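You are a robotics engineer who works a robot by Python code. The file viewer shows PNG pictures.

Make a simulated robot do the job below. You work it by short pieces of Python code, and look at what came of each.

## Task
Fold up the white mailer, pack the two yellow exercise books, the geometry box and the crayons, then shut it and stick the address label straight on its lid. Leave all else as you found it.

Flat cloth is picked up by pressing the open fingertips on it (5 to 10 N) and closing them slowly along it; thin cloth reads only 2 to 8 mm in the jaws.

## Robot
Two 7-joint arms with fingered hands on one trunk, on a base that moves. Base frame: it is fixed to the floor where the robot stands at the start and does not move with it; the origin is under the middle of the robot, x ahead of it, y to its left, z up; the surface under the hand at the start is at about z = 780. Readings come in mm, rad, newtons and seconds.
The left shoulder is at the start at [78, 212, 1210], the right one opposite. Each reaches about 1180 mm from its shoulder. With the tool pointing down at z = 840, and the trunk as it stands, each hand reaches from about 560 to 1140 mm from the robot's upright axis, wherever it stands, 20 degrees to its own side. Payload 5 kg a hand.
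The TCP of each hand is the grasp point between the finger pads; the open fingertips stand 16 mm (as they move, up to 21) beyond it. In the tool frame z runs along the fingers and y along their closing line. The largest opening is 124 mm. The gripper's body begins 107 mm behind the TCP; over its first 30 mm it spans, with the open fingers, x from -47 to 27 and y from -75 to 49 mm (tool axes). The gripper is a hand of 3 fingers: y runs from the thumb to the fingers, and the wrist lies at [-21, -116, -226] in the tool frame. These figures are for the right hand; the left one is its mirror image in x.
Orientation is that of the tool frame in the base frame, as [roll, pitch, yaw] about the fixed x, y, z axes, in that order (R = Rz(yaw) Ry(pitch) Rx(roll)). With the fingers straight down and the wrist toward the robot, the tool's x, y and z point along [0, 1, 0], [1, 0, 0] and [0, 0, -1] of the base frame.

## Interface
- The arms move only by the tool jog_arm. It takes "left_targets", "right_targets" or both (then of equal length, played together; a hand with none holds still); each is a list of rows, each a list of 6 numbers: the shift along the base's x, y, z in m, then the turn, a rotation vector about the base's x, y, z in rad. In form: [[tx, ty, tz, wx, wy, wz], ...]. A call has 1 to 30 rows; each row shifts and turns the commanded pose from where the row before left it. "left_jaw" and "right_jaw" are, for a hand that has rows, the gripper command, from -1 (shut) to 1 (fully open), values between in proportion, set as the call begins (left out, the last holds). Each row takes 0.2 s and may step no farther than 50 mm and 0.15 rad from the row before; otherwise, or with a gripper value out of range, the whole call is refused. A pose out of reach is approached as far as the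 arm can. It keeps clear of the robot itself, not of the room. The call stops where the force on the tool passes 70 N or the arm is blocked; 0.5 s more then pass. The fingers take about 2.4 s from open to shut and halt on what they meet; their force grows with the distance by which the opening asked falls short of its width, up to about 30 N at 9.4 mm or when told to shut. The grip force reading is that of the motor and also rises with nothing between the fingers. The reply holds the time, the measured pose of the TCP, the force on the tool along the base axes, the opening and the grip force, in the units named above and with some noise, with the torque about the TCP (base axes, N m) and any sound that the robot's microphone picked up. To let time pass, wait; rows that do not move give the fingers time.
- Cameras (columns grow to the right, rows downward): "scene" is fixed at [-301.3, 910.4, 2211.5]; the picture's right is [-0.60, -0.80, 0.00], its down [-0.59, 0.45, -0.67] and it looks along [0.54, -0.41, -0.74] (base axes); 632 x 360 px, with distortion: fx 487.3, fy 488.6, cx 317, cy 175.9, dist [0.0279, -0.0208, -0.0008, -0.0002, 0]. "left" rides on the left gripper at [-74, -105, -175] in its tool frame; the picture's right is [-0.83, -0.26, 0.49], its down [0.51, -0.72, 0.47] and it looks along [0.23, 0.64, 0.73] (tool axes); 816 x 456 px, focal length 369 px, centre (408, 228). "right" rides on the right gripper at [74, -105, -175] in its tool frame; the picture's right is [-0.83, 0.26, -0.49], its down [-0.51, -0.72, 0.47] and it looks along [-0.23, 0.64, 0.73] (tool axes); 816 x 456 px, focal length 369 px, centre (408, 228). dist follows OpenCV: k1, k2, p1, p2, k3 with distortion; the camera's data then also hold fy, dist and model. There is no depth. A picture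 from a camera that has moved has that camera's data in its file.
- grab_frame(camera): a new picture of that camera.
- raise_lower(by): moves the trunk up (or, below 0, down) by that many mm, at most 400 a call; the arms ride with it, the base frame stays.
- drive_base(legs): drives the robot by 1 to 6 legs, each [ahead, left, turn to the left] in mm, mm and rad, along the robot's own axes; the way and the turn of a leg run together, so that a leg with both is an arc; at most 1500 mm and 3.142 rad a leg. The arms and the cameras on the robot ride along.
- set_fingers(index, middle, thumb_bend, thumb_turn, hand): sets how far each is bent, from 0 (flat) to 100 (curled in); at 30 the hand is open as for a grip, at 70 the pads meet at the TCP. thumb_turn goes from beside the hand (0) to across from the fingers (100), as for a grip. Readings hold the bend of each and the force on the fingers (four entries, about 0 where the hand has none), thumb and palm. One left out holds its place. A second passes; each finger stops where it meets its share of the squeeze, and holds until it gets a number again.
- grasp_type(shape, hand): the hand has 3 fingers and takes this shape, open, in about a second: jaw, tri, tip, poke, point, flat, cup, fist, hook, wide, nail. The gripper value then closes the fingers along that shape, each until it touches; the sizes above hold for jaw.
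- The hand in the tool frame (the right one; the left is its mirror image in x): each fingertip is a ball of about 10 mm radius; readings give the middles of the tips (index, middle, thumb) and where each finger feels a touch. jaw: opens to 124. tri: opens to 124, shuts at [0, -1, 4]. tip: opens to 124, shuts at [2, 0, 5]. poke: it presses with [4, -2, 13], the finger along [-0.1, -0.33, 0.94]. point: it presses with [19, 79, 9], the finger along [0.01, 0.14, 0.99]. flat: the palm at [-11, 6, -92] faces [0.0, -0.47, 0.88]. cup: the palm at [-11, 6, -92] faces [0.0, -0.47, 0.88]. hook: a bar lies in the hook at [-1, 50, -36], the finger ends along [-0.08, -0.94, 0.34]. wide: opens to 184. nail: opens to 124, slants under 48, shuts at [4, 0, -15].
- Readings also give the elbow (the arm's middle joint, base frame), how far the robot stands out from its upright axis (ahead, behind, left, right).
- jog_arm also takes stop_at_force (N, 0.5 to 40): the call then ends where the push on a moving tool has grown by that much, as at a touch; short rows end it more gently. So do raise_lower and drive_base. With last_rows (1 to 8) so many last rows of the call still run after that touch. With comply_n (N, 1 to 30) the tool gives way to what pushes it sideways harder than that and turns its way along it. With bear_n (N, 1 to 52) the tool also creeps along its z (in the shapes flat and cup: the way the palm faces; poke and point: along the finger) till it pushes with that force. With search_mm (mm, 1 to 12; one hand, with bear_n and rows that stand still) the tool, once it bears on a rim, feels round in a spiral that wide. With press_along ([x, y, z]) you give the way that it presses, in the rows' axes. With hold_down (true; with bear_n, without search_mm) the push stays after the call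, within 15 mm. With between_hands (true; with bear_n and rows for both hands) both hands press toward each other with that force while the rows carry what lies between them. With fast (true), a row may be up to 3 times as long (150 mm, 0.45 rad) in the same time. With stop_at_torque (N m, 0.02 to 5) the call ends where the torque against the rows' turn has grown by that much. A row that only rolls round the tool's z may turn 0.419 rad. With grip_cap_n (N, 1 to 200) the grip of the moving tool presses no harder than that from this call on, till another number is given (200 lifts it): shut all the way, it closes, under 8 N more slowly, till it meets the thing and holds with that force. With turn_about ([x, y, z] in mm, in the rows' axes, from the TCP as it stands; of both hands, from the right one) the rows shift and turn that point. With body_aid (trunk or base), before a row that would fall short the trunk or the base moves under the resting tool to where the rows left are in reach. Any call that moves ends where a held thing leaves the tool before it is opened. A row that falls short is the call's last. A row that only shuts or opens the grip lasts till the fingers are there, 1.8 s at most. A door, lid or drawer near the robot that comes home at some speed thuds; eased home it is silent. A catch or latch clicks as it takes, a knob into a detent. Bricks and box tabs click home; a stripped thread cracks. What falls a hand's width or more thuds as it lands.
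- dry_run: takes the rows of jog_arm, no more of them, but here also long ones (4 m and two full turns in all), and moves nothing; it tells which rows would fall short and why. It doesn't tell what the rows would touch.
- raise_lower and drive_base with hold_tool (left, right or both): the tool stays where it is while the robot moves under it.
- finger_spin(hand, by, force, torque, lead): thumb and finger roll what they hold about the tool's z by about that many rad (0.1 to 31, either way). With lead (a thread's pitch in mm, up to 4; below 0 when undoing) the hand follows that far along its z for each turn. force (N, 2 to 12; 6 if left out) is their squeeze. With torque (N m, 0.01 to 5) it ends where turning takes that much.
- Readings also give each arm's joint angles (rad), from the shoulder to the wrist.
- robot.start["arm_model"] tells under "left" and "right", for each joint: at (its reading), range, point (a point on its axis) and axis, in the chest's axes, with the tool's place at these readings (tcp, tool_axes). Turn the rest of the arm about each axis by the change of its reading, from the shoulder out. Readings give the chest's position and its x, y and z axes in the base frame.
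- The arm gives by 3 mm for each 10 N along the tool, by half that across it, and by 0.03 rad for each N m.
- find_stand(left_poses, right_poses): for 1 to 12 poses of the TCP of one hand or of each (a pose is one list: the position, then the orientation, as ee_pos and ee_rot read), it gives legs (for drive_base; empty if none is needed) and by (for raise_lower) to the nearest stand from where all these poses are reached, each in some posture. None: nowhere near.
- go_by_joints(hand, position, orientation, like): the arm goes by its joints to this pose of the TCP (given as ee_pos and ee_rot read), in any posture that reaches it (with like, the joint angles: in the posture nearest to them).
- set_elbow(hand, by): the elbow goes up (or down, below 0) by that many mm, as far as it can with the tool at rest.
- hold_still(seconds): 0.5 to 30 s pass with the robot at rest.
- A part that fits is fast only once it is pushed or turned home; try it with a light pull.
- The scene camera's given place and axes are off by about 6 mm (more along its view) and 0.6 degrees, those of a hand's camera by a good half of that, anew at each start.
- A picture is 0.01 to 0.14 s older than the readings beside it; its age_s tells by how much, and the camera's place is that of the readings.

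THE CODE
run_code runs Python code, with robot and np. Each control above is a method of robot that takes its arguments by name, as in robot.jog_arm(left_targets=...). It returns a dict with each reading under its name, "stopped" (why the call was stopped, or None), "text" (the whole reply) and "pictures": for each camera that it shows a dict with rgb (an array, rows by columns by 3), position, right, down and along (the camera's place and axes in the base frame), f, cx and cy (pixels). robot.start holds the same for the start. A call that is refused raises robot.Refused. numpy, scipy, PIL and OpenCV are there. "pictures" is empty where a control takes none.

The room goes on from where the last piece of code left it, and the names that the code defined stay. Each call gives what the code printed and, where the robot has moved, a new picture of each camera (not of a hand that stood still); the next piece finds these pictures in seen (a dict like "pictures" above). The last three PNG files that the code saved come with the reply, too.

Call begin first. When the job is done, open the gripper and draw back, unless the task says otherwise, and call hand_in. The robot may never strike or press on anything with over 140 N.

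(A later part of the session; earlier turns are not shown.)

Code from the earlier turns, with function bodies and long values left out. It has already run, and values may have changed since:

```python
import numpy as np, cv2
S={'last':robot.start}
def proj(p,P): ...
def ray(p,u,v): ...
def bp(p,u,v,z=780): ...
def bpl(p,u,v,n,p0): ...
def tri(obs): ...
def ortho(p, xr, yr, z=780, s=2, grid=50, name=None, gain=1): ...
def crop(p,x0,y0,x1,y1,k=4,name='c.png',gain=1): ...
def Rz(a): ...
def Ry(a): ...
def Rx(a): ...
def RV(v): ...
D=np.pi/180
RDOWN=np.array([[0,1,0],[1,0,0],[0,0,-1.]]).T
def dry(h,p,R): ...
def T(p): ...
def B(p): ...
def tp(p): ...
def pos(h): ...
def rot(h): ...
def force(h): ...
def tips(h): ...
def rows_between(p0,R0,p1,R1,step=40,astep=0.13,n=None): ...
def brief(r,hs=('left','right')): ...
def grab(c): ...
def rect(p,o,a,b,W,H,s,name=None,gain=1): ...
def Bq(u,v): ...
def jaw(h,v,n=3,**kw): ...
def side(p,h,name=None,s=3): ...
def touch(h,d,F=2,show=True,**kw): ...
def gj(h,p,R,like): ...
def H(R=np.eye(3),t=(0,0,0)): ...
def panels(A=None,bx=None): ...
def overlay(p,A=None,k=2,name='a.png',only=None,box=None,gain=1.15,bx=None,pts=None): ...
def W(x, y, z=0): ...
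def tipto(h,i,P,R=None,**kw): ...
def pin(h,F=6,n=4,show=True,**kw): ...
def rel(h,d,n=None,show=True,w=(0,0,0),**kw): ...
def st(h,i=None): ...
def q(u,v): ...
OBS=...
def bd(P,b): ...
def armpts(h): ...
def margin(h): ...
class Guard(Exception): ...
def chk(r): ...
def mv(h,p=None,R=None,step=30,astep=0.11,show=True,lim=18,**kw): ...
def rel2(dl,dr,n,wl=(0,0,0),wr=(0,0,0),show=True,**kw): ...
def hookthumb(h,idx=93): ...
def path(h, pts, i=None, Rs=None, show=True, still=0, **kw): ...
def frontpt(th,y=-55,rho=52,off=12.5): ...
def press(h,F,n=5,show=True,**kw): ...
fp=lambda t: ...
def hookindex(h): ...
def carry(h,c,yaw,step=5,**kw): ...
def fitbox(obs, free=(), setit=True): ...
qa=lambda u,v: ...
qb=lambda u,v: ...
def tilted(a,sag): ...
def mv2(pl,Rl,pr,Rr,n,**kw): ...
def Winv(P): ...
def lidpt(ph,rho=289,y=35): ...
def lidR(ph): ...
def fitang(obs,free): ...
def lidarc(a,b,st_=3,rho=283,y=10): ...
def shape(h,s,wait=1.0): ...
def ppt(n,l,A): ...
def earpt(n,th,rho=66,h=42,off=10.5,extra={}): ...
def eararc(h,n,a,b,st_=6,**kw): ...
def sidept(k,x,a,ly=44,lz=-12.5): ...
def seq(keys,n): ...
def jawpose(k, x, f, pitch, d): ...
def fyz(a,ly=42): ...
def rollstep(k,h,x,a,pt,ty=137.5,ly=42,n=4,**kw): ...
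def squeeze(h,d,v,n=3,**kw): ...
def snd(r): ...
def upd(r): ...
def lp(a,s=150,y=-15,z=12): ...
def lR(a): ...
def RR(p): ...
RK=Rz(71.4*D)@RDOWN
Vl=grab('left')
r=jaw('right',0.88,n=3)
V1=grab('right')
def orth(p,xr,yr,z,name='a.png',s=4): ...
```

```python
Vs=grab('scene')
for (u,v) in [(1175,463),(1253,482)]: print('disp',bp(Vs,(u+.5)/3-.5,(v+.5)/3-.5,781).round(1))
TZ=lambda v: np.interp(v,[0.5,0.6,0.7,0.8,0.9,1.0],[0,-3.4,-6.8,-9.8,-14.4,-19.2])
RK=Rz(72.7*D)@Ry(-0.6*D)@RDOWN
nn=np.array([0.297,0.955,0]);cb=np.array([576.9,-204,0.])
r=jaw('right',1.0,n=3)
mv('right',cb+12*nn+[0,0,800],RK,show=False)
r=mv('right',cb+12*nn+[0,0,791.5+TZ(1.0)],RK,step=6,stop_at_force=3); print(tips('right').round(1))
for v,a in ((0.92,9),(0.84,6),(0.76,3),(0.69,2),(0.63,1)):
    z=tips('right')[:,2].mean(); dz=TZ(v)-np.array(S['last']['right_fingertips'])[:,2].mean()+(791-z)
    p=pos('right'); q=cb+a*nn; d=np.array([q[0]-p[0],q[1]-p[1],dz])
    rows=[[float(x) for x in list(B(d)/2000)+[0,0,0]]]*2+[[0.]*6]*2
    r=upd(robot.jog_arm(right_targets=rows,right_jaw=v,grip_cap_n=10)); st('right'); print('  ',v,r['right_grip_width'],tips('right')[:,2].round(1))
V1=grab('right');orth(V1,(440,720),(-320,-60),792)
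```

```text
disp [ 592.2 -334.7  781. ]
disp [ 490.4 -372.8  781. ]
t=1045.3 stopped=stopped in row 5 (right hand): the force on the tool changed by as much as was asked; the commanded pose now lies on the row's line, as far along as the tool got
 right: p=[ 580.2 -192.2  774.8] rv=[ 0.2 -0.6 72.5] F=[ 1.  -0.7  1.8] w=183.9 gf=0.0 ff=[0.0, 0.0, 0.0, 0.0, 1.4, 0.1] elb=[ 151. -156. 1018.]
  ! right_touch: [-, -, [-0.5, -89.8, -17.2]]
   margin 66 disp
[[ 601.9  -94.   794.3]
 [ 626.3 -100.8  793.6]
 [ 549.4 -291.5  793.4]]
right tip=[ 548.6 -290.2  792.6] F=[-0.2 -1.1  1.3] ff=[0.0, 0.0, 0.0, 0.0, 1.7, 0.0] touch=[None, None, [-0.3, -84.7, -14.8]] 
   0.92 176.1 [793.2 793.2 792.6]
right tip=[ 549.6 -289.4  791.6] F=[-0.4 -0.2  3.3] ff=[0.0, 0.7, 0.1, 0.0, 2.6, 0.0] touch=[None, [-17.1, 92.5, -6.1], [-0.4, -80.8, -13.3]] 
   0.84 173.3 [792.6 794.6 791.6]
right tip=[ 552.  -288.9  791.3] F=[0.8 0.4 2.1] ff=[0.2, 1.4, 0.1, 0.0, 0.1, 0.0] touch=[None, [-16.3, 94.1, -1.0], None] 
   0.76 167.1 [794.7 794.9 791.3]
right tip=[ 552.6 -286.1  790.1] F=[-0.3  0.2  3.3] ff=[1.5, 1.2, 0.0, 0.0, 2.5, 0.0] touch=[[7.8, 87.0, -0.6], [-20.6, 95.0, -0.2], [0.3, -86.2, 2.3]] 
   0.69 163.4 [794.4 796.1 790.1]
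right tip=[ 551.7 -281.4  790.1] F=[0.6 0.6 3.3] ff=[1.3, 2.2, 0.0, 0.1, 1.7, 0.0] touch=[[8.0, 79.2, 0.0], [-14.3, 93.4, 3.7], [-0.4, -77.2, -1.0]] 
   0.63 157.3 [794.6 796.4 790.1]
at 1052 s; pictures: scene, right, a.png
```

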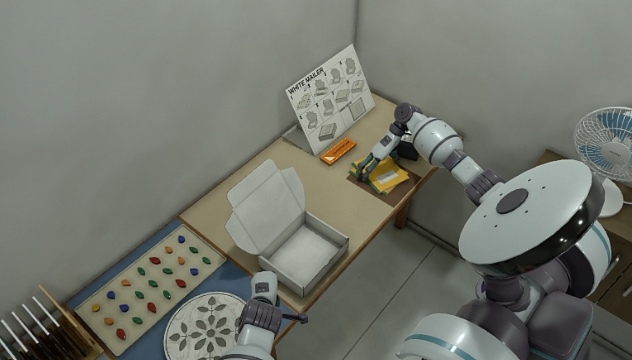

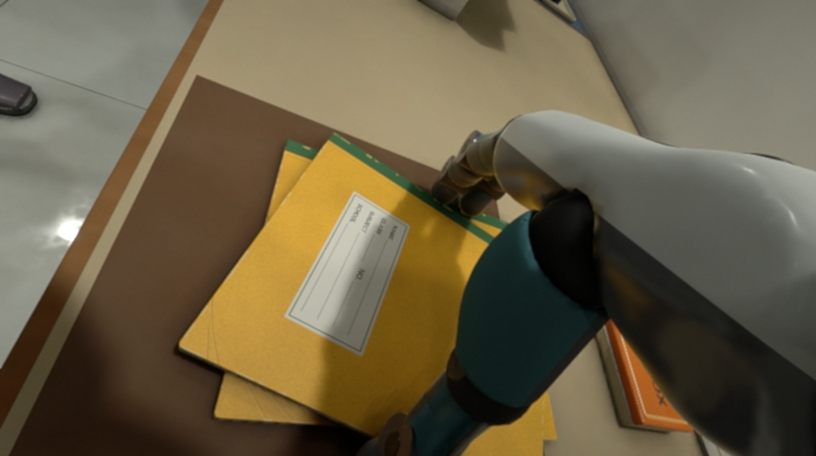

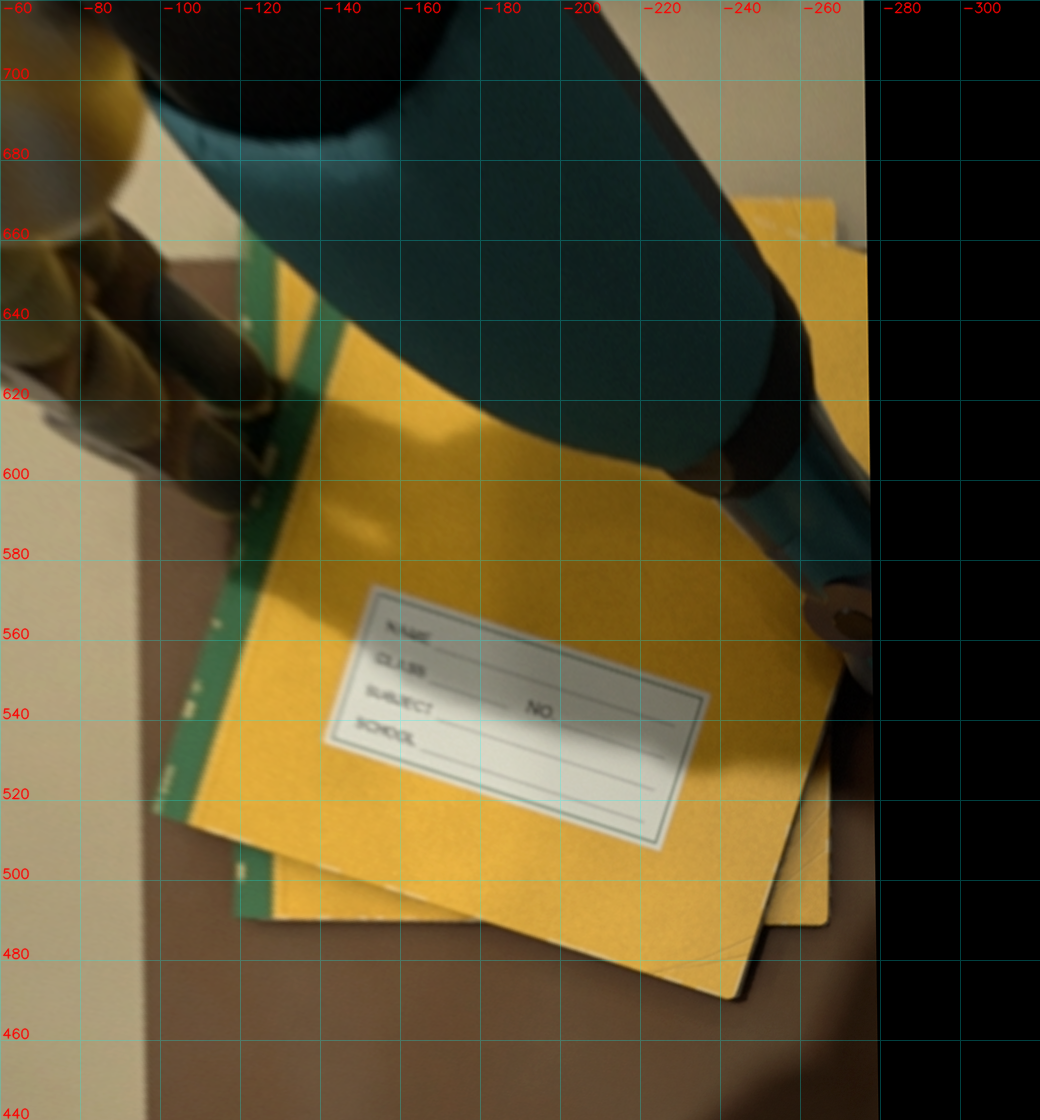

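```python
def gs(h='right'):
    r=S['last']; print(f"w={r[h+'_grip_width']} gf={r[h+'_grasp_force']} F={force(h).round(1)} ff={r[h+'_finger forces']} tips={r[h+'_fingertips']} touch={r.get(h+'_touch')} z={tips(h)[:,2].round(1)} {r['stopped'] or ''}")
r=jaw('right',0.55,n=4,grip_cap_n=8); gs()
r=jaw('right',0.45,n=4); gs()
for i in range(4):
    r=rel('right',(0,0,3),n=3,show=False); gs()
    if r['stopped']: break
```

```text
w=154.2 gf=5.1 F=[-0.3 -0.1  4.9] ff=[0.7, 4.3, 0.0, 0.0, 1.2, 0.1] tips=[[7.9, 83.1, -5.1], [-15.7, 89.3, -6.0], [0.4, -83.5, -5.1]] touch=[[7.6, 77.0, -0.4], [-13.6, 93.1, 4.9], [-0.3, -76.3, -2.3]] z=[794.7 795.9 790.5] 
w=153.6 gf=5.0 F=[0. 1. 5.] ff=[1.0, 4.2, 0.0, 0.0, 1.7, 0.0] tips=[[7.9, 83.1, -5.1], [-15.6, 88.2, -4.9], [0.4, -83.5, -5.1]] touch=[[7.1, 77.2, -0.5], [-14.0, 92.8, 4.6], [0.2, -75.4, -1.8]] z=[794.8 794.9 790.3] 
w=152.6 gf=7.9 F=[ 0.6 -0.1  3.1] ff=[2.4, 2.0, 0.0, 0.1, 2.5, 0.0] tips=[[7.9, 83.1, -5.1], [-15.9, 88.5, -5.7], [0.0, -81.1, -4.1]] touch=[[7.5, 76.9, -1.4], [-13.3, 92.0, 4.6], [-1.2, -73.6, -4.0]] z=[794.7 795.4 790. ] 
w=149.5 gf=4.5 F=[0.6 0.2 1.7] ff=[2.1, 0.6, 0.0, 0.0, 1.4, 0.0] tips=[[8.5, 82.9, -3.4], [-15.6, 85.4, -3.8], [0.2, -81.2, -3.5]] touch=[[7.9, 76.6, 1.2], [-11.2, 88.5, 6.5], [-0.1, -72.2, -3.5]] z=[796.3 796.9 793.6] 
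w=149.8 gf=7.3 F=[ 0.3 -0.6  0.4] ff=[1.0, 0.2, 0.0, 0.0, 1.6, 0.0] tips=[[8.3, 82.6, -3.6], [-16.6, 83.6, -2.7], [-0.4, -79.9, -3.4]] touch=[[8.1, 77.4, 3.4], None, [-0.3, -70.8, -4.2]] z=[798.9 798.2 796.1] 
w=144.8 gf=7.6 F=[ 0.8 -0.8  1.6] ff=[0.8, 0.4, 0.0, 0.0, 1.5, 0.1] tips=[[7.4, 77.3, -1.1], [-15.8, 81.5, -1.6], [0.4, -74.4, -0.9]] touch=[[7.2, 77.1, 6.7], [-15.5, 80.3, 7.0], [-0.3, -66.0, -1.9]] z=[799.3 800.  796.5]
at 1058 s; pictures: scene, right
```

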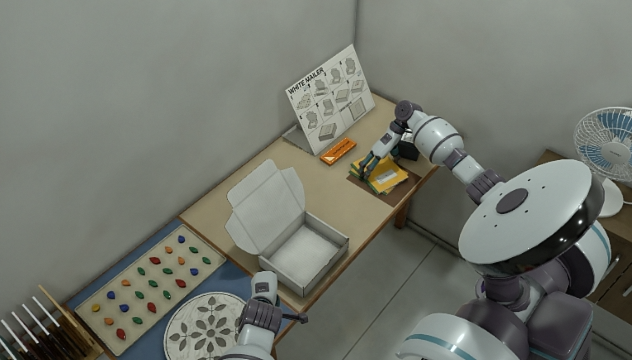

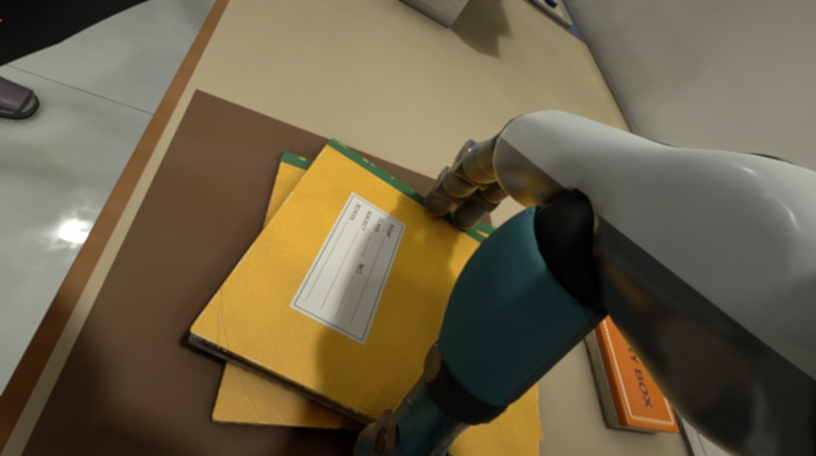

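```python
r=rel('right',(0,0,-4),n=2,show=False)
r=jaw('right',0.74,n=3); gs()
r=rel('right',(0,0,25),n=3,show=False)
dry('right',(582,-193,790),Rz(90*D)@RDOWN)
print(S['last']['right_joint angles'],S['last']['robot x, y, heading'],T(np.r_[S['last']['robot x, y, heading'][:2],0]))
print(OBS)
print([ (j['range']) for j in robot.start['arm_model']['right']['joints']] if 'joints' in robot.start['arm_model']['right'] else robot.start['arm_model']['right'])
V1=grab('right');orth(V1,(440,720),(-320,-60),792)
```

```text
w=159.3 gf=0.1 F=[0.1 0.5 0.4] ff=[0.1, 0.0, 0.0, 0.1, 0.1, 0.0] tips=[[7.5, 90.0, -8.6], [-15.1, 90.1, -6.9], [-0.5, -90.7, -8.0]] touch=None z=[809.1 807.5 801.6] 
every row is in reach
right fingertips at the last pose, as now bent (base frame): [[582.0, 25.0, 798.0], [605.0, 31.0, 797.0], [630.0, -149.0, 798.0]]
[0.941, 0.723, -0.079, 1.007, 1.297, -1.648, -1.52] [-211.1, 322.1, 0.222] [-134.99910932  360.67556125    0.        ]
{'cabinet': ([-2000, -700, 480], [120, -360, 905]), 'fan': ([-260, -600, 900], [72, -415, 1335]), 'wallR': ([-3000, -2000, 0], [3000, -600, 3000]), 'wallB': ([1028, -3000, 0], [3000, 3000, 3000]), 'table': ([414, -600, 0], [1030, 3000, 781]), 'disp': ([480, -520, 780], [670, -300, 870]), 'rack': ([740, 920, 780], [1030, 1200, 1010])}
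{'at': [1.22033, 0.5606, -0.27088, 2.18934, 0.62221, -2.00818, 0.57596], 'range': [[-1.15192, 2.96706], [-0.40143, 2.56563], [-2.56563, 2.56563], [0.03491, 2.51327], [-2.86234, 2.86234], [-2.00713, 2.00713], [-3.00197, 3.00197]], 'point': [[20.0, -128.0, 0.0], [20.0, -211.7, 0.0], [134.2, -288.1, -41.7], [417.2, -458.0, -108.3], [438.4, -399.2, 23.4], [413.6, -251.1, 283.4], [463.9, -251.1, 261.4]], 'axis': [[0.0, -1.0, 0.0], [-0.3433, 0.0, -0.9392], [0.7954, -0.5318, -0.2907], [-0.3894, -0.816, 0.4272], [-0.0828, 0.493, 0.8661], [0.2183, -0.839, 0.4984], [0.9159, -0.0001, -0.4014]], 'slides': [False, False, False, False, False, False, False], 'tcp': [625.0, -229.8, 143.6], 'tool_axes': [[0.0003, 1.0, 0.0004], [0.8718, -0.0005, 0.4899], [0.4899, 0.0002, -0.8718]]}
at 1063 s; pictures: scene, right, a.png
```

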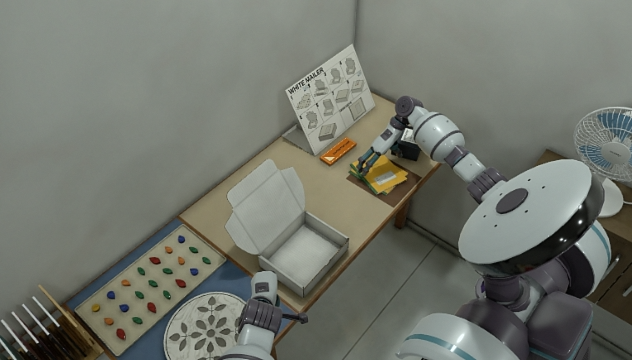

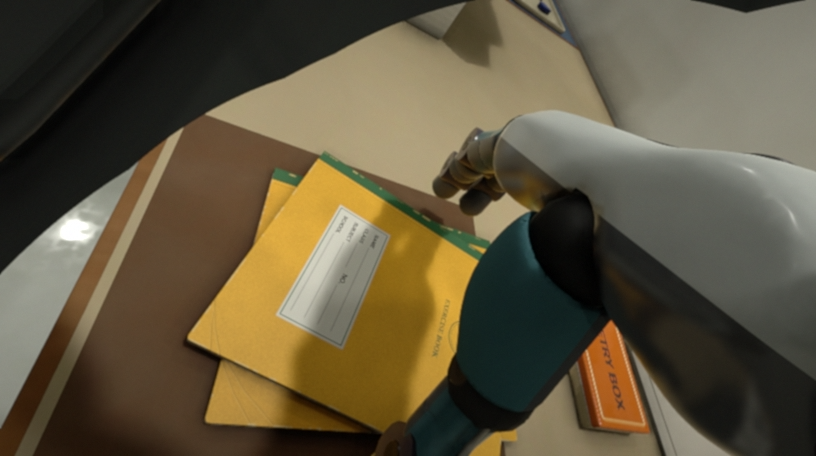

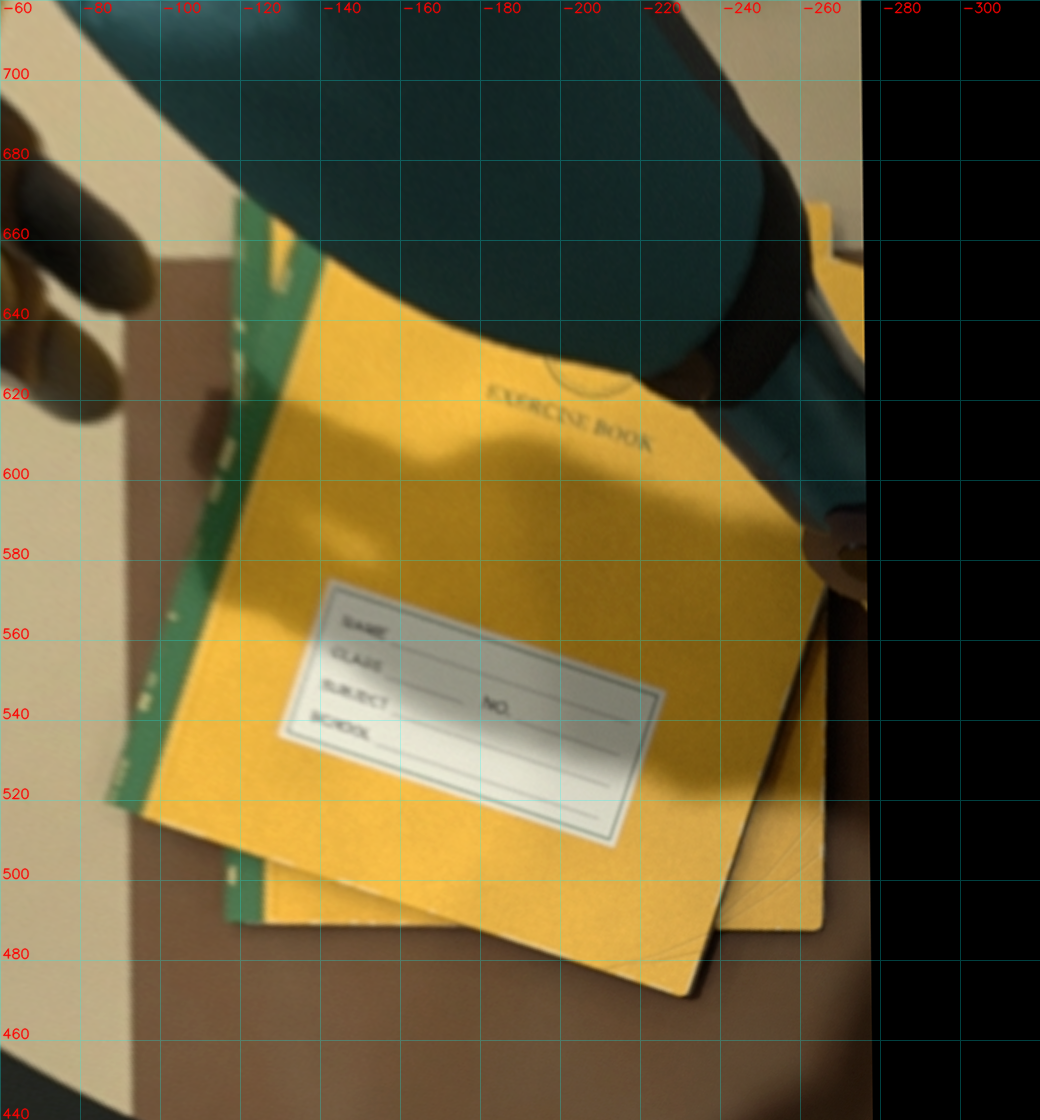

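```python
brief(S['last'],('right',))
RK=Rz(71.8*D)@Ry(-0.3*D)@RDOWN
mv('right',(580.5,-187.5,800),RK,show=False)
mv('right',(580.5,-187.5,787),RK,step=5,stop_at_force=2,show=False); gs(); brief(S['last'],('right',))
r=squeeze('right',(0,0,2.5),0.60,grip_cap_n=6); gs()
r=squeeze('right',(0,0,0.5),0.56); gs()
r=rel('right',(-1,-3,0),n=12,w=(0,0,18*D),show=False); gs(); brief(r,('right',)); print(margin('right'))
r=jaw('right',0.74,n=3); gs()
V1=grab('right');orth(V1,(440,720),(-320,-60),792)
```

```text
t=1063.0 stopped=None
 right: p=[ 577.4 -203.6  817.6] rv=[ 0.2 -0.8 72.7] F=[-0.7 -0.7 -0.8] w=159.3 gf=0.0 ff=[0.0, 0.0, 0.0, 0.0, 0.0, 0.0] elb=[ 147. -168. 1027.]
w=159.3 gf=0.1 F=[-0.7 -0.3  0.6] ff=[0.1, 0.0, 0.0, 0.0, 0.6, 0.0] tips=[[7.5, 90.0, -8.6], [-15.1, 90.1, -6.9], [-0.5, -90.7, -8.0]] touch=[None, None, [1.9, -85.0, -0.5]] z=[795.9 794.1 793.7] 
t=1064.6 stopped=None
 right: p=[ 578.2 -187.8  786.5] rv=[ 0.7 -0.1 71.6] F=[-0.7 -0.3  0.6] w=159.3 gf=0.1 ff=[0.1, 0.0, 0.0, 0.0, 0.6, 0.0] elb=[ 149. -155. 1018.]
  ! right_touch: [-, -, [1.9, -85.0, -0.5]]
right tip=[ 597.7 -105.2  792.7] F=[-0.9 -0.4  3. ] ff=[2.0, 0.8, 0.0, 0.1, 4.1, 0.1] touch=[[7.5, 76.1, 2.3], [-16.7, 78.9, 3.9], [-0.6, -78.2, 0.8]] 
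    [array([  36., -397.,   11.]), array([  58., -405.,   11.]), array([ -15., -555.,   12.])] w 148.6 gf 5.3
w=148.6 gf=5.3 F=[-0.9 -0.4  3. ] ff=[2.0, 0.8, 0.0, 0.1, 4.1, 0.1] tips=[[7.9, 81.8, -2.9], [-16.0, 82.5, -3.1], [0.0, -83.9, -5.0]] touch=[[7.5, 76.1, 2.3], [-16.7, 78.9, 3.9], [-0.6, -78.2, 0.8]] z=[792.7 792.7 793.6] 
right tip=[ 596.6 -106.6  793.7] F=[-0.9  0.3  5.4] ff=[2.8, 1.5, 0.1, 0.0, 5.0, 0.0] touch=[[8.2, 76.1, 1.0], [-15.5, 78.5, 4.6], [0.4, -78.2, 1.6]] 
    [array([  35., -399.,   12.]), array([  58., -407.,   11.]), array([ -16., -556.,   13.])] w 147.3 gf 4.3
w=147.3 gf=4.3 F=[-0.9  0.3  5.4] ff=[2.8, 1.5, 0.1, 0.0, 5.0, 0.0] tips=[[8.3, 82.3, -2.1], [-16.1, 82.9, -1.5], [0.2, -83.1, -4.5]] touch=[[8.2, 76.1, 1.0], [-15.5, 78.5, 4.6], [0.4, -78.2, 1.6]] z=[793.7 792.9 794.6] 
w=146.8 gf=6.0 F=[0.5 0.6 4.3] ff=[3.5, 1.2, 0.0, 0.1, 3.6, 0.1] tips=[[8.0, 80.5, -1.6], [-16.4, 82.2, -2.2], [-1.9, -84.4, -3.9]] touch=[[7.5, 74.8, 2.0], [-16.4, 75.3, 1.6], [-1.2, -74.0, -2.2]] z=[794.  794.5 793.9] 
t=1070.4 stopped=None
 right: p=[ 579.2 -191.6  791.2] rv=[ 0.9 -0.4 89. ] F=[0.5 0.6 4.3] w=146.8 gf=6.0 ff=[3.5, 1.2, 0.0, 0.1, 3.6, 0.1] elb=[ 190. -146. 1044.]
  ! right_touch: [[7.5, 74.8, 2.0], [-16.4, 75.3, 1.6], [-1.2, -74.0, -2.2]]
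(np.float64(78.69178070890908), 'disp')
w=159.6 gf=0.1 F=[-0.5 -0.2 -1.3] ff=[0.0, 0.1, 0.0, 0.1, 0.0, 0.1] tips=[[9.2, 90.3, -7.7], [-16.9, 88.3, -7.5], [0.2, -91.0, -7.4]] touch=None z=[799.8 799.4 796.8]
at 1073 s; pictures: scene, right, a.png
```

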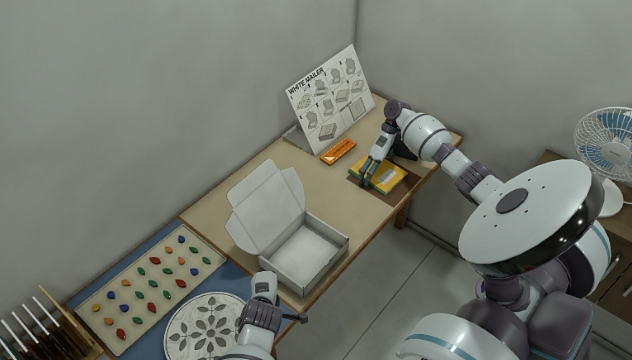

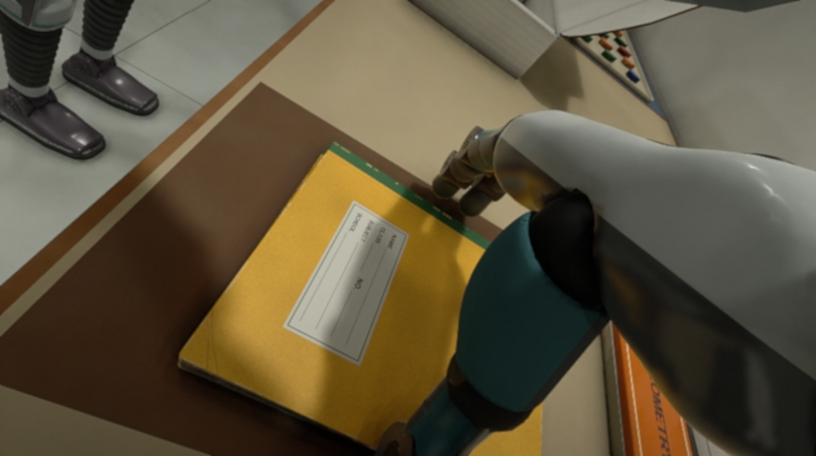

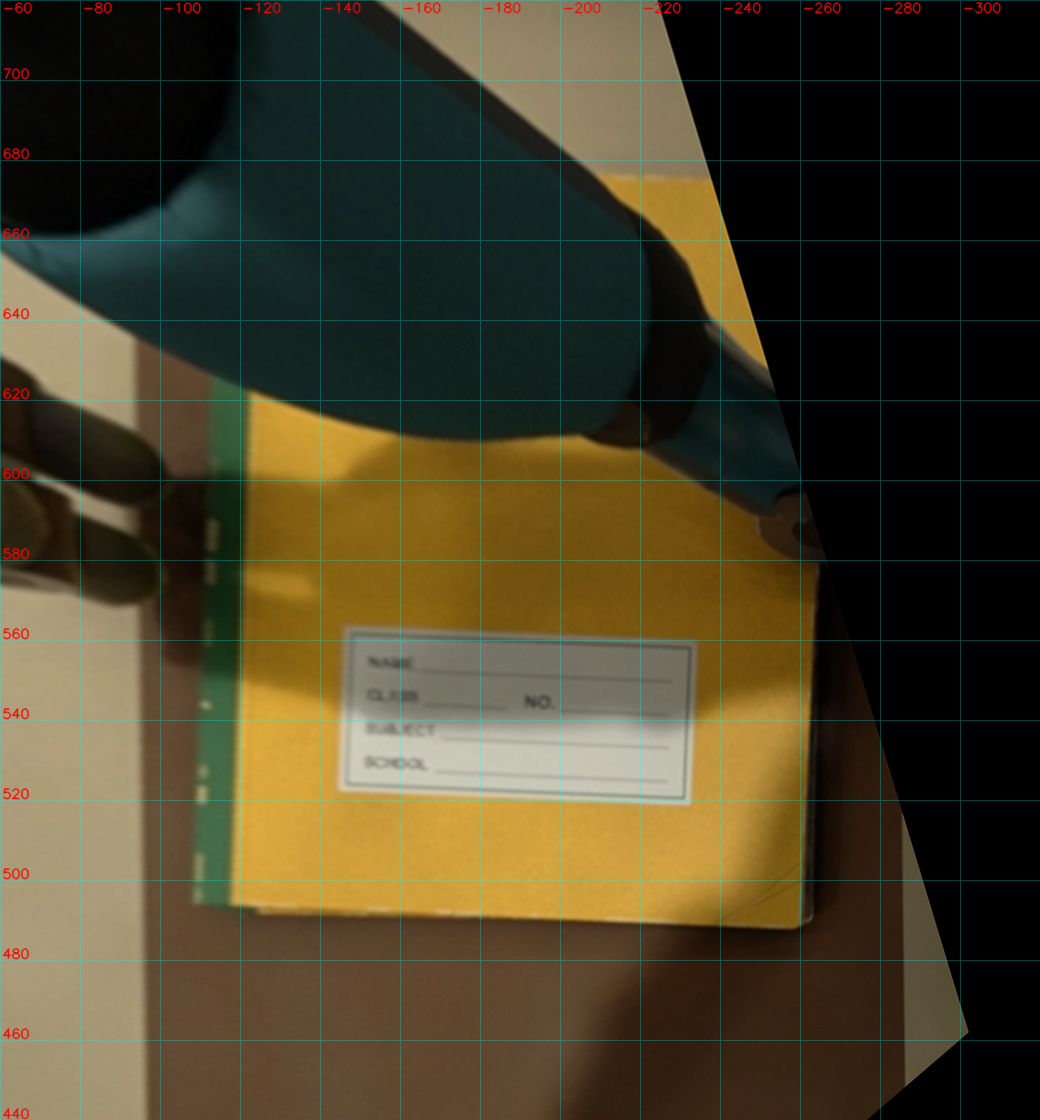

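```python
RK=Rz(88.8*D)@Ry(-0.6*D)@RDOWN
mv('right',(581.5,-190.5,787),RK,step=3,show=False); gs()
r=jaw('right',0.63,n=3,grip_cap_n=14); gs()
r=jaw('right',0.54,n=3); gs()
r=jaw('right',0.45,n=3); gs()
for i in range(5):
    r=rel('right',(0,0,3),n=3,show=False); gs()
    if r['stopped']: break
```

```text
w=159.3 gf=0.1 F=[ 0.4 -0.5  0.8] ff=[0.0, 0.0, 0.0, 0.1, 0.1, 0.0] tips=[[9.2, 90.3, -7.7], [-16.9, 88.3, -7.5], [0.2, -91.0, -7.4]] touch=None z=[792.7 792.6 792. ] 
w=148.3 gf=1.6 F=[-0.  -0.9  3.8] ff=[2.4, 3.4, 0.1, 0.0, 2.5, 0.1] tips=[[9.0, 83.5, -2.6], [-15.9, 83.8, -3.2], [-0.4, -83.7, -4.8]] touch=[[9.2, 77.0, -1.3], [-11.6, 86.1, 6.0], [0.7, -76.4, -4.4]] z=[790.  790.7 790. ] 
w=147.2 gf=13.9 F=[ 0.1 -0.1  5.1] ff=[8.2, 3.9, 0.1, 0.0, 10.9, 0.1] tips=[[8.2, 83.3, -2.9], [-16.4, 82.9, -2.4], [-0.4, -83.7, -4.8]] touch=[[8.4, 75.5, -0.2], [-13.9, 78.8, 3.2], [0.1, -76.6, -4.9]] z=[790.9 790.6 790.3] 
w=147.0 gf=14.1 F=[0.1 0.7 4.4] ff=[8.4, 3.9, 0.1, 0.1, 11.2, 0.0] tips=[[8.2, 83.3, -2.9], [-16.4, 82.9, -2.4], [-0.7, -83.9, -4.7]] touch=[[8.8, 75.9, 0.2], [-13.7, 78.0, 2.0], [-0.1, -74.6, -5.3]] z=[790.9 790.6 790.2] 
w=146.3 gf=13.9 F=[-0.2 -0.2  1.4] ff=[7.5, 3.1, 0.0, 0.1, 11.6, 0.0] tips=[[7.5, 82.3, -1.5], [-15.4, 81.5, -1.4], [-0.7, -83.9, -4.7]] touch=[[9.0, 76.5, 1.1], [-14.3, 74.7, 2.4], [0.4, -74.7, -4.4]] z=[792.1 792.  793.7] 
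w=145.6 gf=13.6 F=[-0.3 -2.8  4.2] ff=[6.1, 2.8, 0.0, 0.0, 11.3, 0.1] tips=[[8.0, 81.5, -2.5], [-15.4, 81.5, -1.4], [0.8, -79.6, -3.0]] touch=[[9.1, 77.9, 2.6], [-16.2, 76.8, 2.3], [0.5, -72.1, -4.0]] z=[796.3 795.3 794.8] 
w=138.7 gf=14.2 F=[ 0.3 -2.5  8.2] ff=[7.5, 6.6, 0.1, 0.1, 10.7, 0.1] tips=[[8.5, 76.1, 1.0], [-16.4, 80.7, 0.0], [1.5, -71.8, 0.1]] touch=[[11.9, 80.0, 8.3], [-12.3, 83.5, 10.1], [1.0, -64.7, -0.6]] z=[799.2 800.5 796.9] 
w=134.4 gf=4.7 F=[-0.8  2.   4.1] ff=[5.3, 5.3, 0.1, 0.1, 2.0, 0.0] tips=[[8.8, 73.7, 1.8], [-15.3, 78.3, 0.6], [0.7, -73.9, -0.2]] touch=[[9.4, 74.4, 9.1], [-11.9, 81.6, 10.8], [0.4, -65.6, 0.2]] z=[799.3 800.6 798.7] 
w=134.2 gf=0.1 F=[-0.8 -0.3  0. ] ff=[0.0, 1.2, 0.0, 0.1, 0.0, 0.0] tips=[[9.2, 77.2, 0.1], [-14.5, 75.5, 1.8], [0.6, -76.8, -0.1]] touch=[None, [-12.0, 77.0, 11.9], None] z=[802.1 800.4 800.1] stopped in row 3 (right hand): the held thing left the tool; the commanded pose is now the measured one
at 1083 s; pictures: scene, right
```

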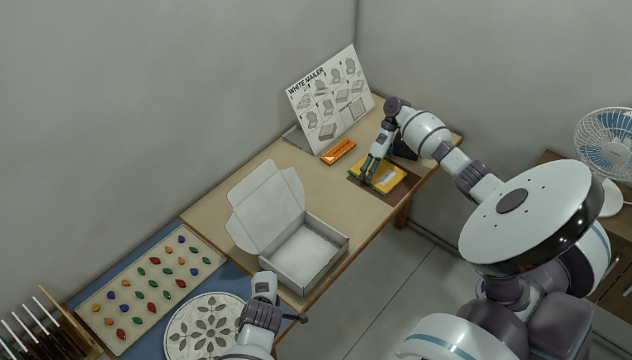

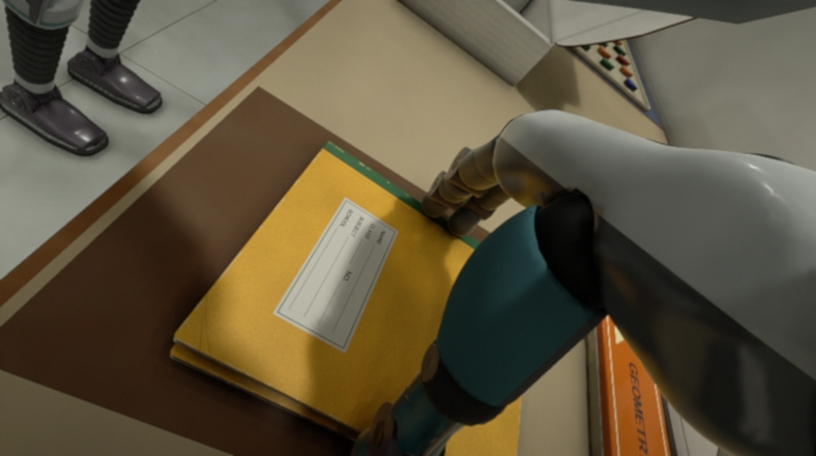

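```python
r=rel('right',(0,0,6),n=2,show=False)
r=jaw('right',0.8,n=3); gs()
V1=grab('right');orth(V1,(440,720),(-320,-60),792,s=3)
RK=Rz(89*D)@Ry(-0.5*D)@RDOWN
mv('right',(581.5,-188,795),RK,step=5,show=False)
mv('right',(581.5,-188,783),RK,step=3,stop_at_force=3,show=False); gs()
r=squeeze('right',(0,0,3.5),0.63,grip_cap_n=10); gs()
r=squeeze('right',(0,0,0),0.55); gs()
```

```text
w=166.2 gf=0.0 F=[ 0.  -0.4  0.8] ff=[0.0, 0.0, 0.1, 0.0, 0.0, 0.1] tips=[[8.7, 92.0, -9.5], [-15.1, 92.5, -9.9], [-0.1, -94.4, -9.4]] touch=None z=[817.8 818.3 815.2] 
w=166.2 gf=0.1 F=[0.  0.  0.1] ff=[0.0, 0.0, 0.0, 0.0, 0.0, 0.0] tips=[[8.7, 92.0, -9.5], [-15.1, 92.5, -9.9], [-0.1, -94.4, -9.4]] touch=None z=[792.  792.4 790.3] 
right tip=[ 573.3 -104.4  791.6] F=[-0.7  0.4  3.3] ff=[3.9, 1.5, 0.1, 0.0, 4.2, 0.1] touch=[[9.3, 75.7, -0.7], [-14.0, 77.5, 1.7], [0.4, -76.2, -4.3]] 
    [array([  11., -395.,   10.]), array([  35., -397.,    8.]), array([  10., -564.,    9.])] w 150.5 gf 6.1
w=150.5 gf=6.1 F=[-0.7  0.4  3.3] ff=[3.9, 1.5, 0.1, 0.0, 4.2, 0.1] tips=[[8.4, 83.4, -3.5], [-15.0, 82.9, -2.3], [0.7, -84.9, -4.8]] touch=[[9.3, 75.7, -0.7], [-14.0, 77.5, 1.7], [0.4, -76.2, -4.3]] z=[791.6 790.4 790.6] 
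right tip=[ 572.8 -106.   790.2] F=[-0.2 -0.7  2.9] ff=[6.5, 3.2, 0.1, 0.1, 10.6, 0.0] touch=[[8.8, 76.6, 0.0], [-14.9, 76.0, 0.3], [0.1, -75.1, -5.0]] 
    [array([  11., -397.,    8.]), array([  33., -398.,    8.]), array([  10., -563.,    8.])] w 148.4 gf 9.9
w=148.4 gf=9.9 F=[-0.2 -0.7  2.9] ff=[6.5, 3.2, 0.1, 0.1, 10.6, 0.0] tips=[[8.1, 82.9, -3.3], [-14.3, 83.3, -2.8], [0.4, -83.1, -5.1]] touch=[[8.8, 76.6, 0.0], [-14.9, 76.0, 0.3], [0.1, -75.1, -5.0]] z=[790.2 789.8 789.8]
at 1090 s; pictures: scene, right, a.png
```

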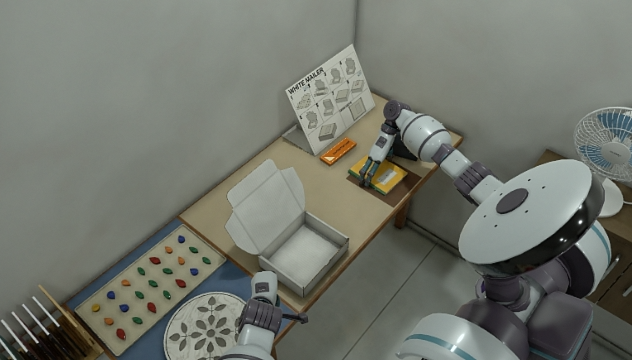

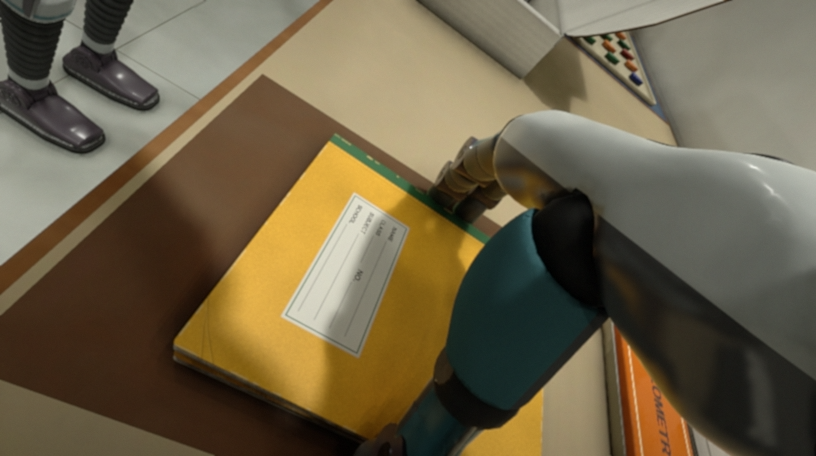

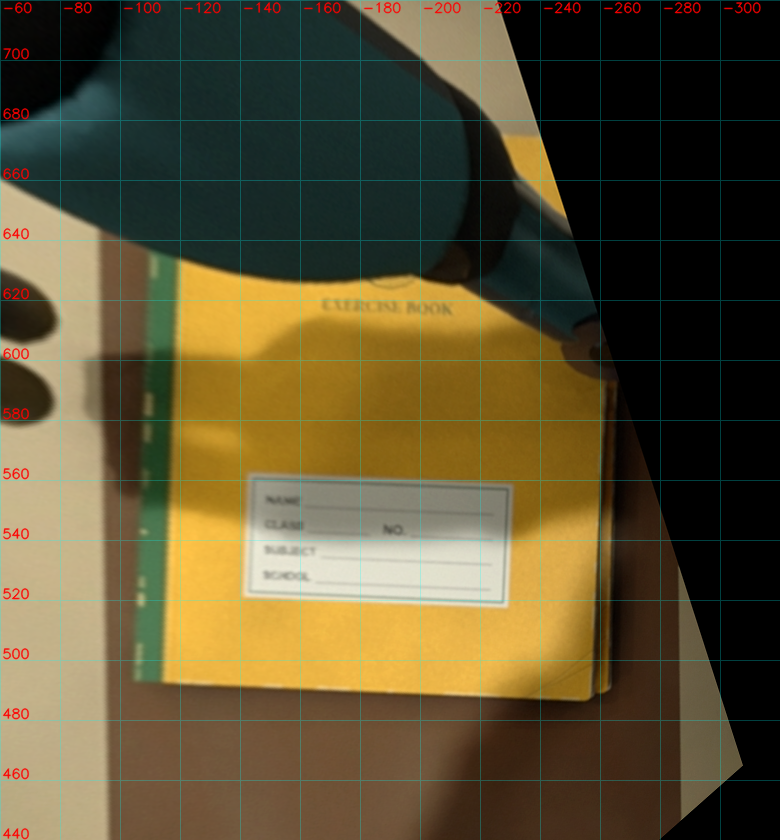

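```python
r=rel('right',(0,40,0.5),n=10,show=False); gs()
V1=grab('right');orth(V1,(420,720),(-300,-20),792,s=3)
```

```text
w=147.7 gf=10.2 F=[ 1.8 -2.9  3.9] ff=[5.8, 2.1, 0.1, 0.0, 10.2, 0.1] tips=[[9.1, 81.9, -2.5], [-14.9, 82.0, -1.8], [0.2, -84.0, -4.8]] touch=[[8.5, 76.5, 1.1], [-14.7, 74.9, 1.1], [0.5, -77.0, -3.8]] z=[791.8 791.2 792.7]
at 1093 s; pictures: scene, right, a.png
```

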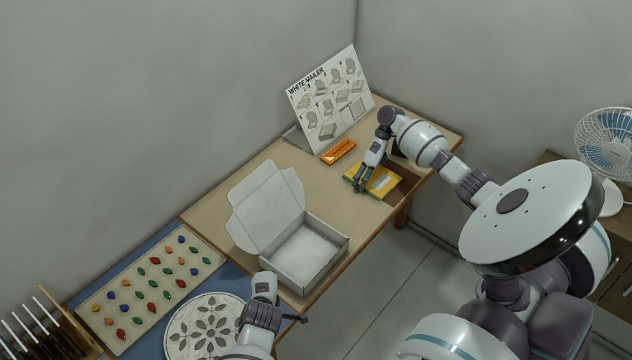

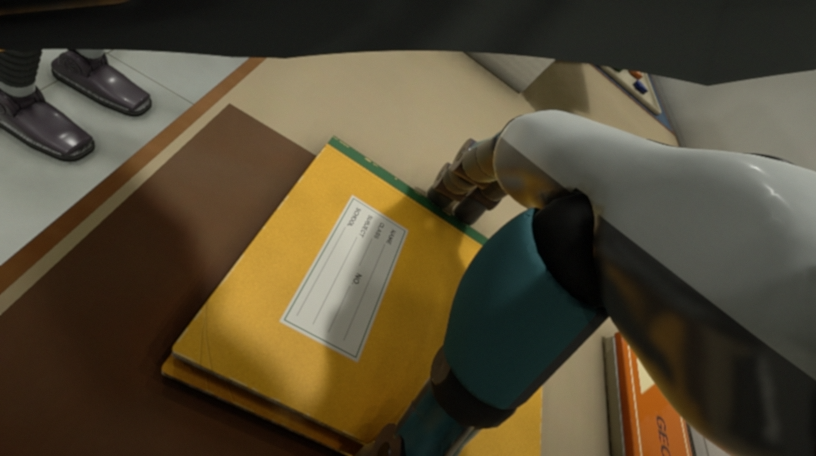

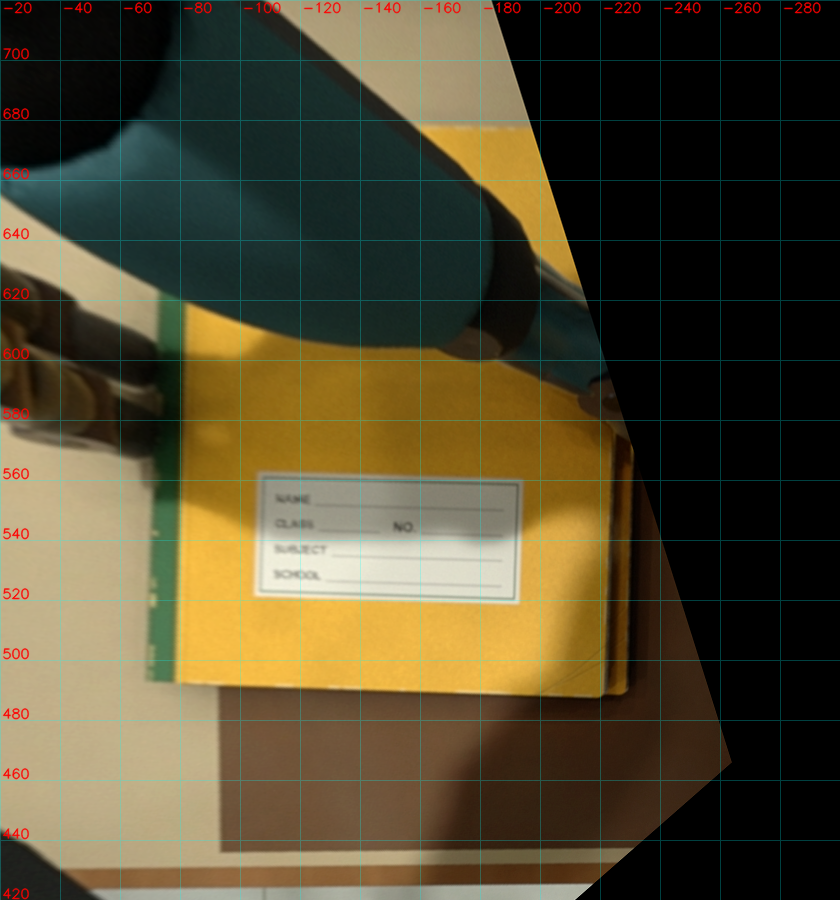

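```python
r=rel('right',(0,0,-1.5),n=2,w=(0.012,0,0),show=False); gs()
for i in range(3):
    r=rel('right',(0,55,0),n=11,show=False,bear_n=6,press_along=[0,0,-1]); gs()
    if r['stopped']: break
brief(r,('right',))
V1=grab('right');orth(V1,(400,720),(-140,140),792,s=3)
```

```text
w=147.8 gf=10.1 F=[ 0.2 -2.4  4.4] ff=[5.2, 1.8, 0.0, 0.0, 11.2, 0.0] tips=[[9.1, 81.9, -2.5], [-14.9, 82.0, -1.8], [0.2, -84.0, -4.8]] touch=[[9.1, 75.9, 0.8], [-15.3, 74.7, 0.9], [0.4, -76.7, -3.2]] z=[792.  791.4 792.2] 
w=147.1 gf=9.5 F=[ 0.3 -3.5  6.1] ff=[4.9, 2.3, 0.1, 0.1, 11.5, 0.0] tips=[[9.1, 80.6, -2.4], [-14.8, 82.1, -2.4], [0.2, -84.0, -4.8]] touch=[[8.8, 75.1, 2.7], [-15.2, 75.3, 1.5], [-0.2, -77.8, -1.1]] z=[792.8 792.9 792.5] 
w=146.6 gf=5.2 F=[ 0.2 -2.6  5.3] ff=[2.2, 1.1, 0.0, 0.1, 8.0, 0.0] tips=[[9.1, 80.6, -2.4], [-16.3, 81.9, -0.6], [0.4, -85.1, -5.5]] touch=[[8.9, 75.0, 2.2], [-14.5, 74.1, 1.7], [-0.5, -80.6, 0.3]] z=[793.  791.2 793.7] 
w=145.7 gf=4.4 F=[-1.1 -3.4  6. ] ff=[2.7, 1.0, 0.0, 0.0, 7.8, 0.0] tips=[[7.5, 81.9, -1.7], [-14.8, 83.2, -2.6], [-0.5, -84.4, -5.3]] touch=[[7.7, 76.1, 1.8], [-15.0, 74.4, 1.1], [-1.1, -81.1, -0.2]] z=[792.6 793.6 793.5] 
t=1101.1 stopped=None
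 right: p=[581.4  15.2 789.6] rv=[ 0.7 -0.8 89.5] F=[-1.1 -3.4  6. ] w=145.7 gf=4.4 ff=[2.7, 1.0, 0.0, 0.0, 7.8, 0.0] elb=[159. -90. 971.]
  ! right_touch: [[7.7, 76.1, 1.8], [-15.0, 74.4, 1.1], [-1.1, -81.1, -0.2]]
at 1101 s; pictures: scene, right, a.png
```

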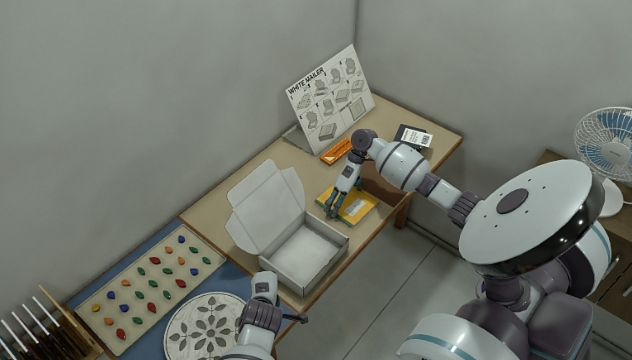

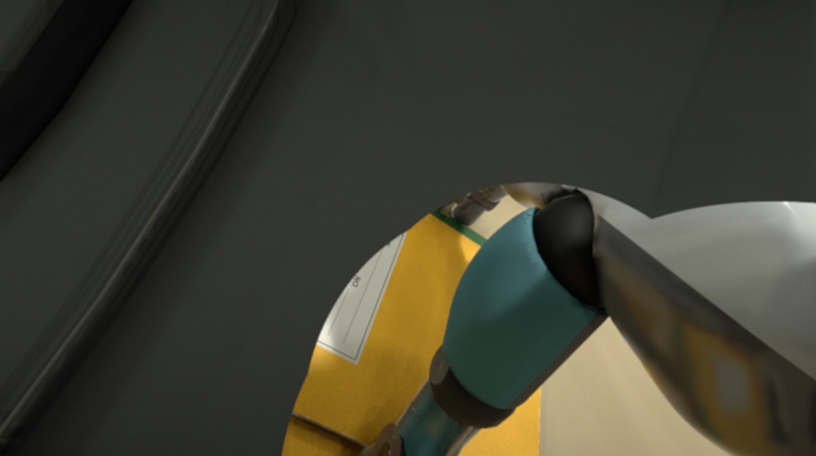

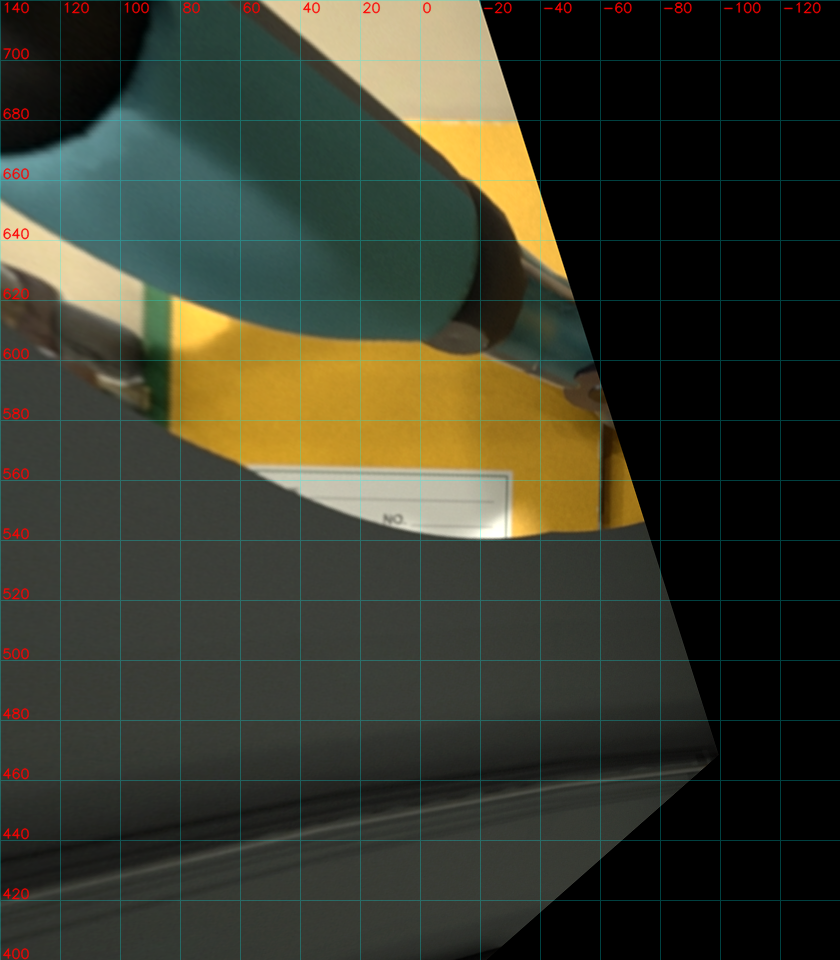

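```python
r=jaw('right',0.8,n=3)
r=rel('right',(0,0,60),n=3,show=False)
mv('right',(560,-60,900),Rz(30*D)@RDOWN)
shape('right','jaw')
V1=grab('right');orth(V1,(400,720),(-160,140),792,s=3)
```

```text
t=1108.3 stopped=None
 right: p=[558.8 -59.4 899.3] rv=[ 0.2 -0.1 30. ] F=[ 0.6 -0.3 -0.2] w=166.0 gf=0.0 ff=[0.0, 0.0, 0.1, 0.1, 0.0, 0.0] elb=[  67. -121.  944.]
   margin 172 cabinet
jaw [[8.1, 69.8, 4.1], [-16.1, 72.4, 4.4], [0.7, -73.6, 1.9]] [30.0, 30.0, 33.0, 97.0] 118.3
at 1110 s; pictures: scene, right, a.png
```

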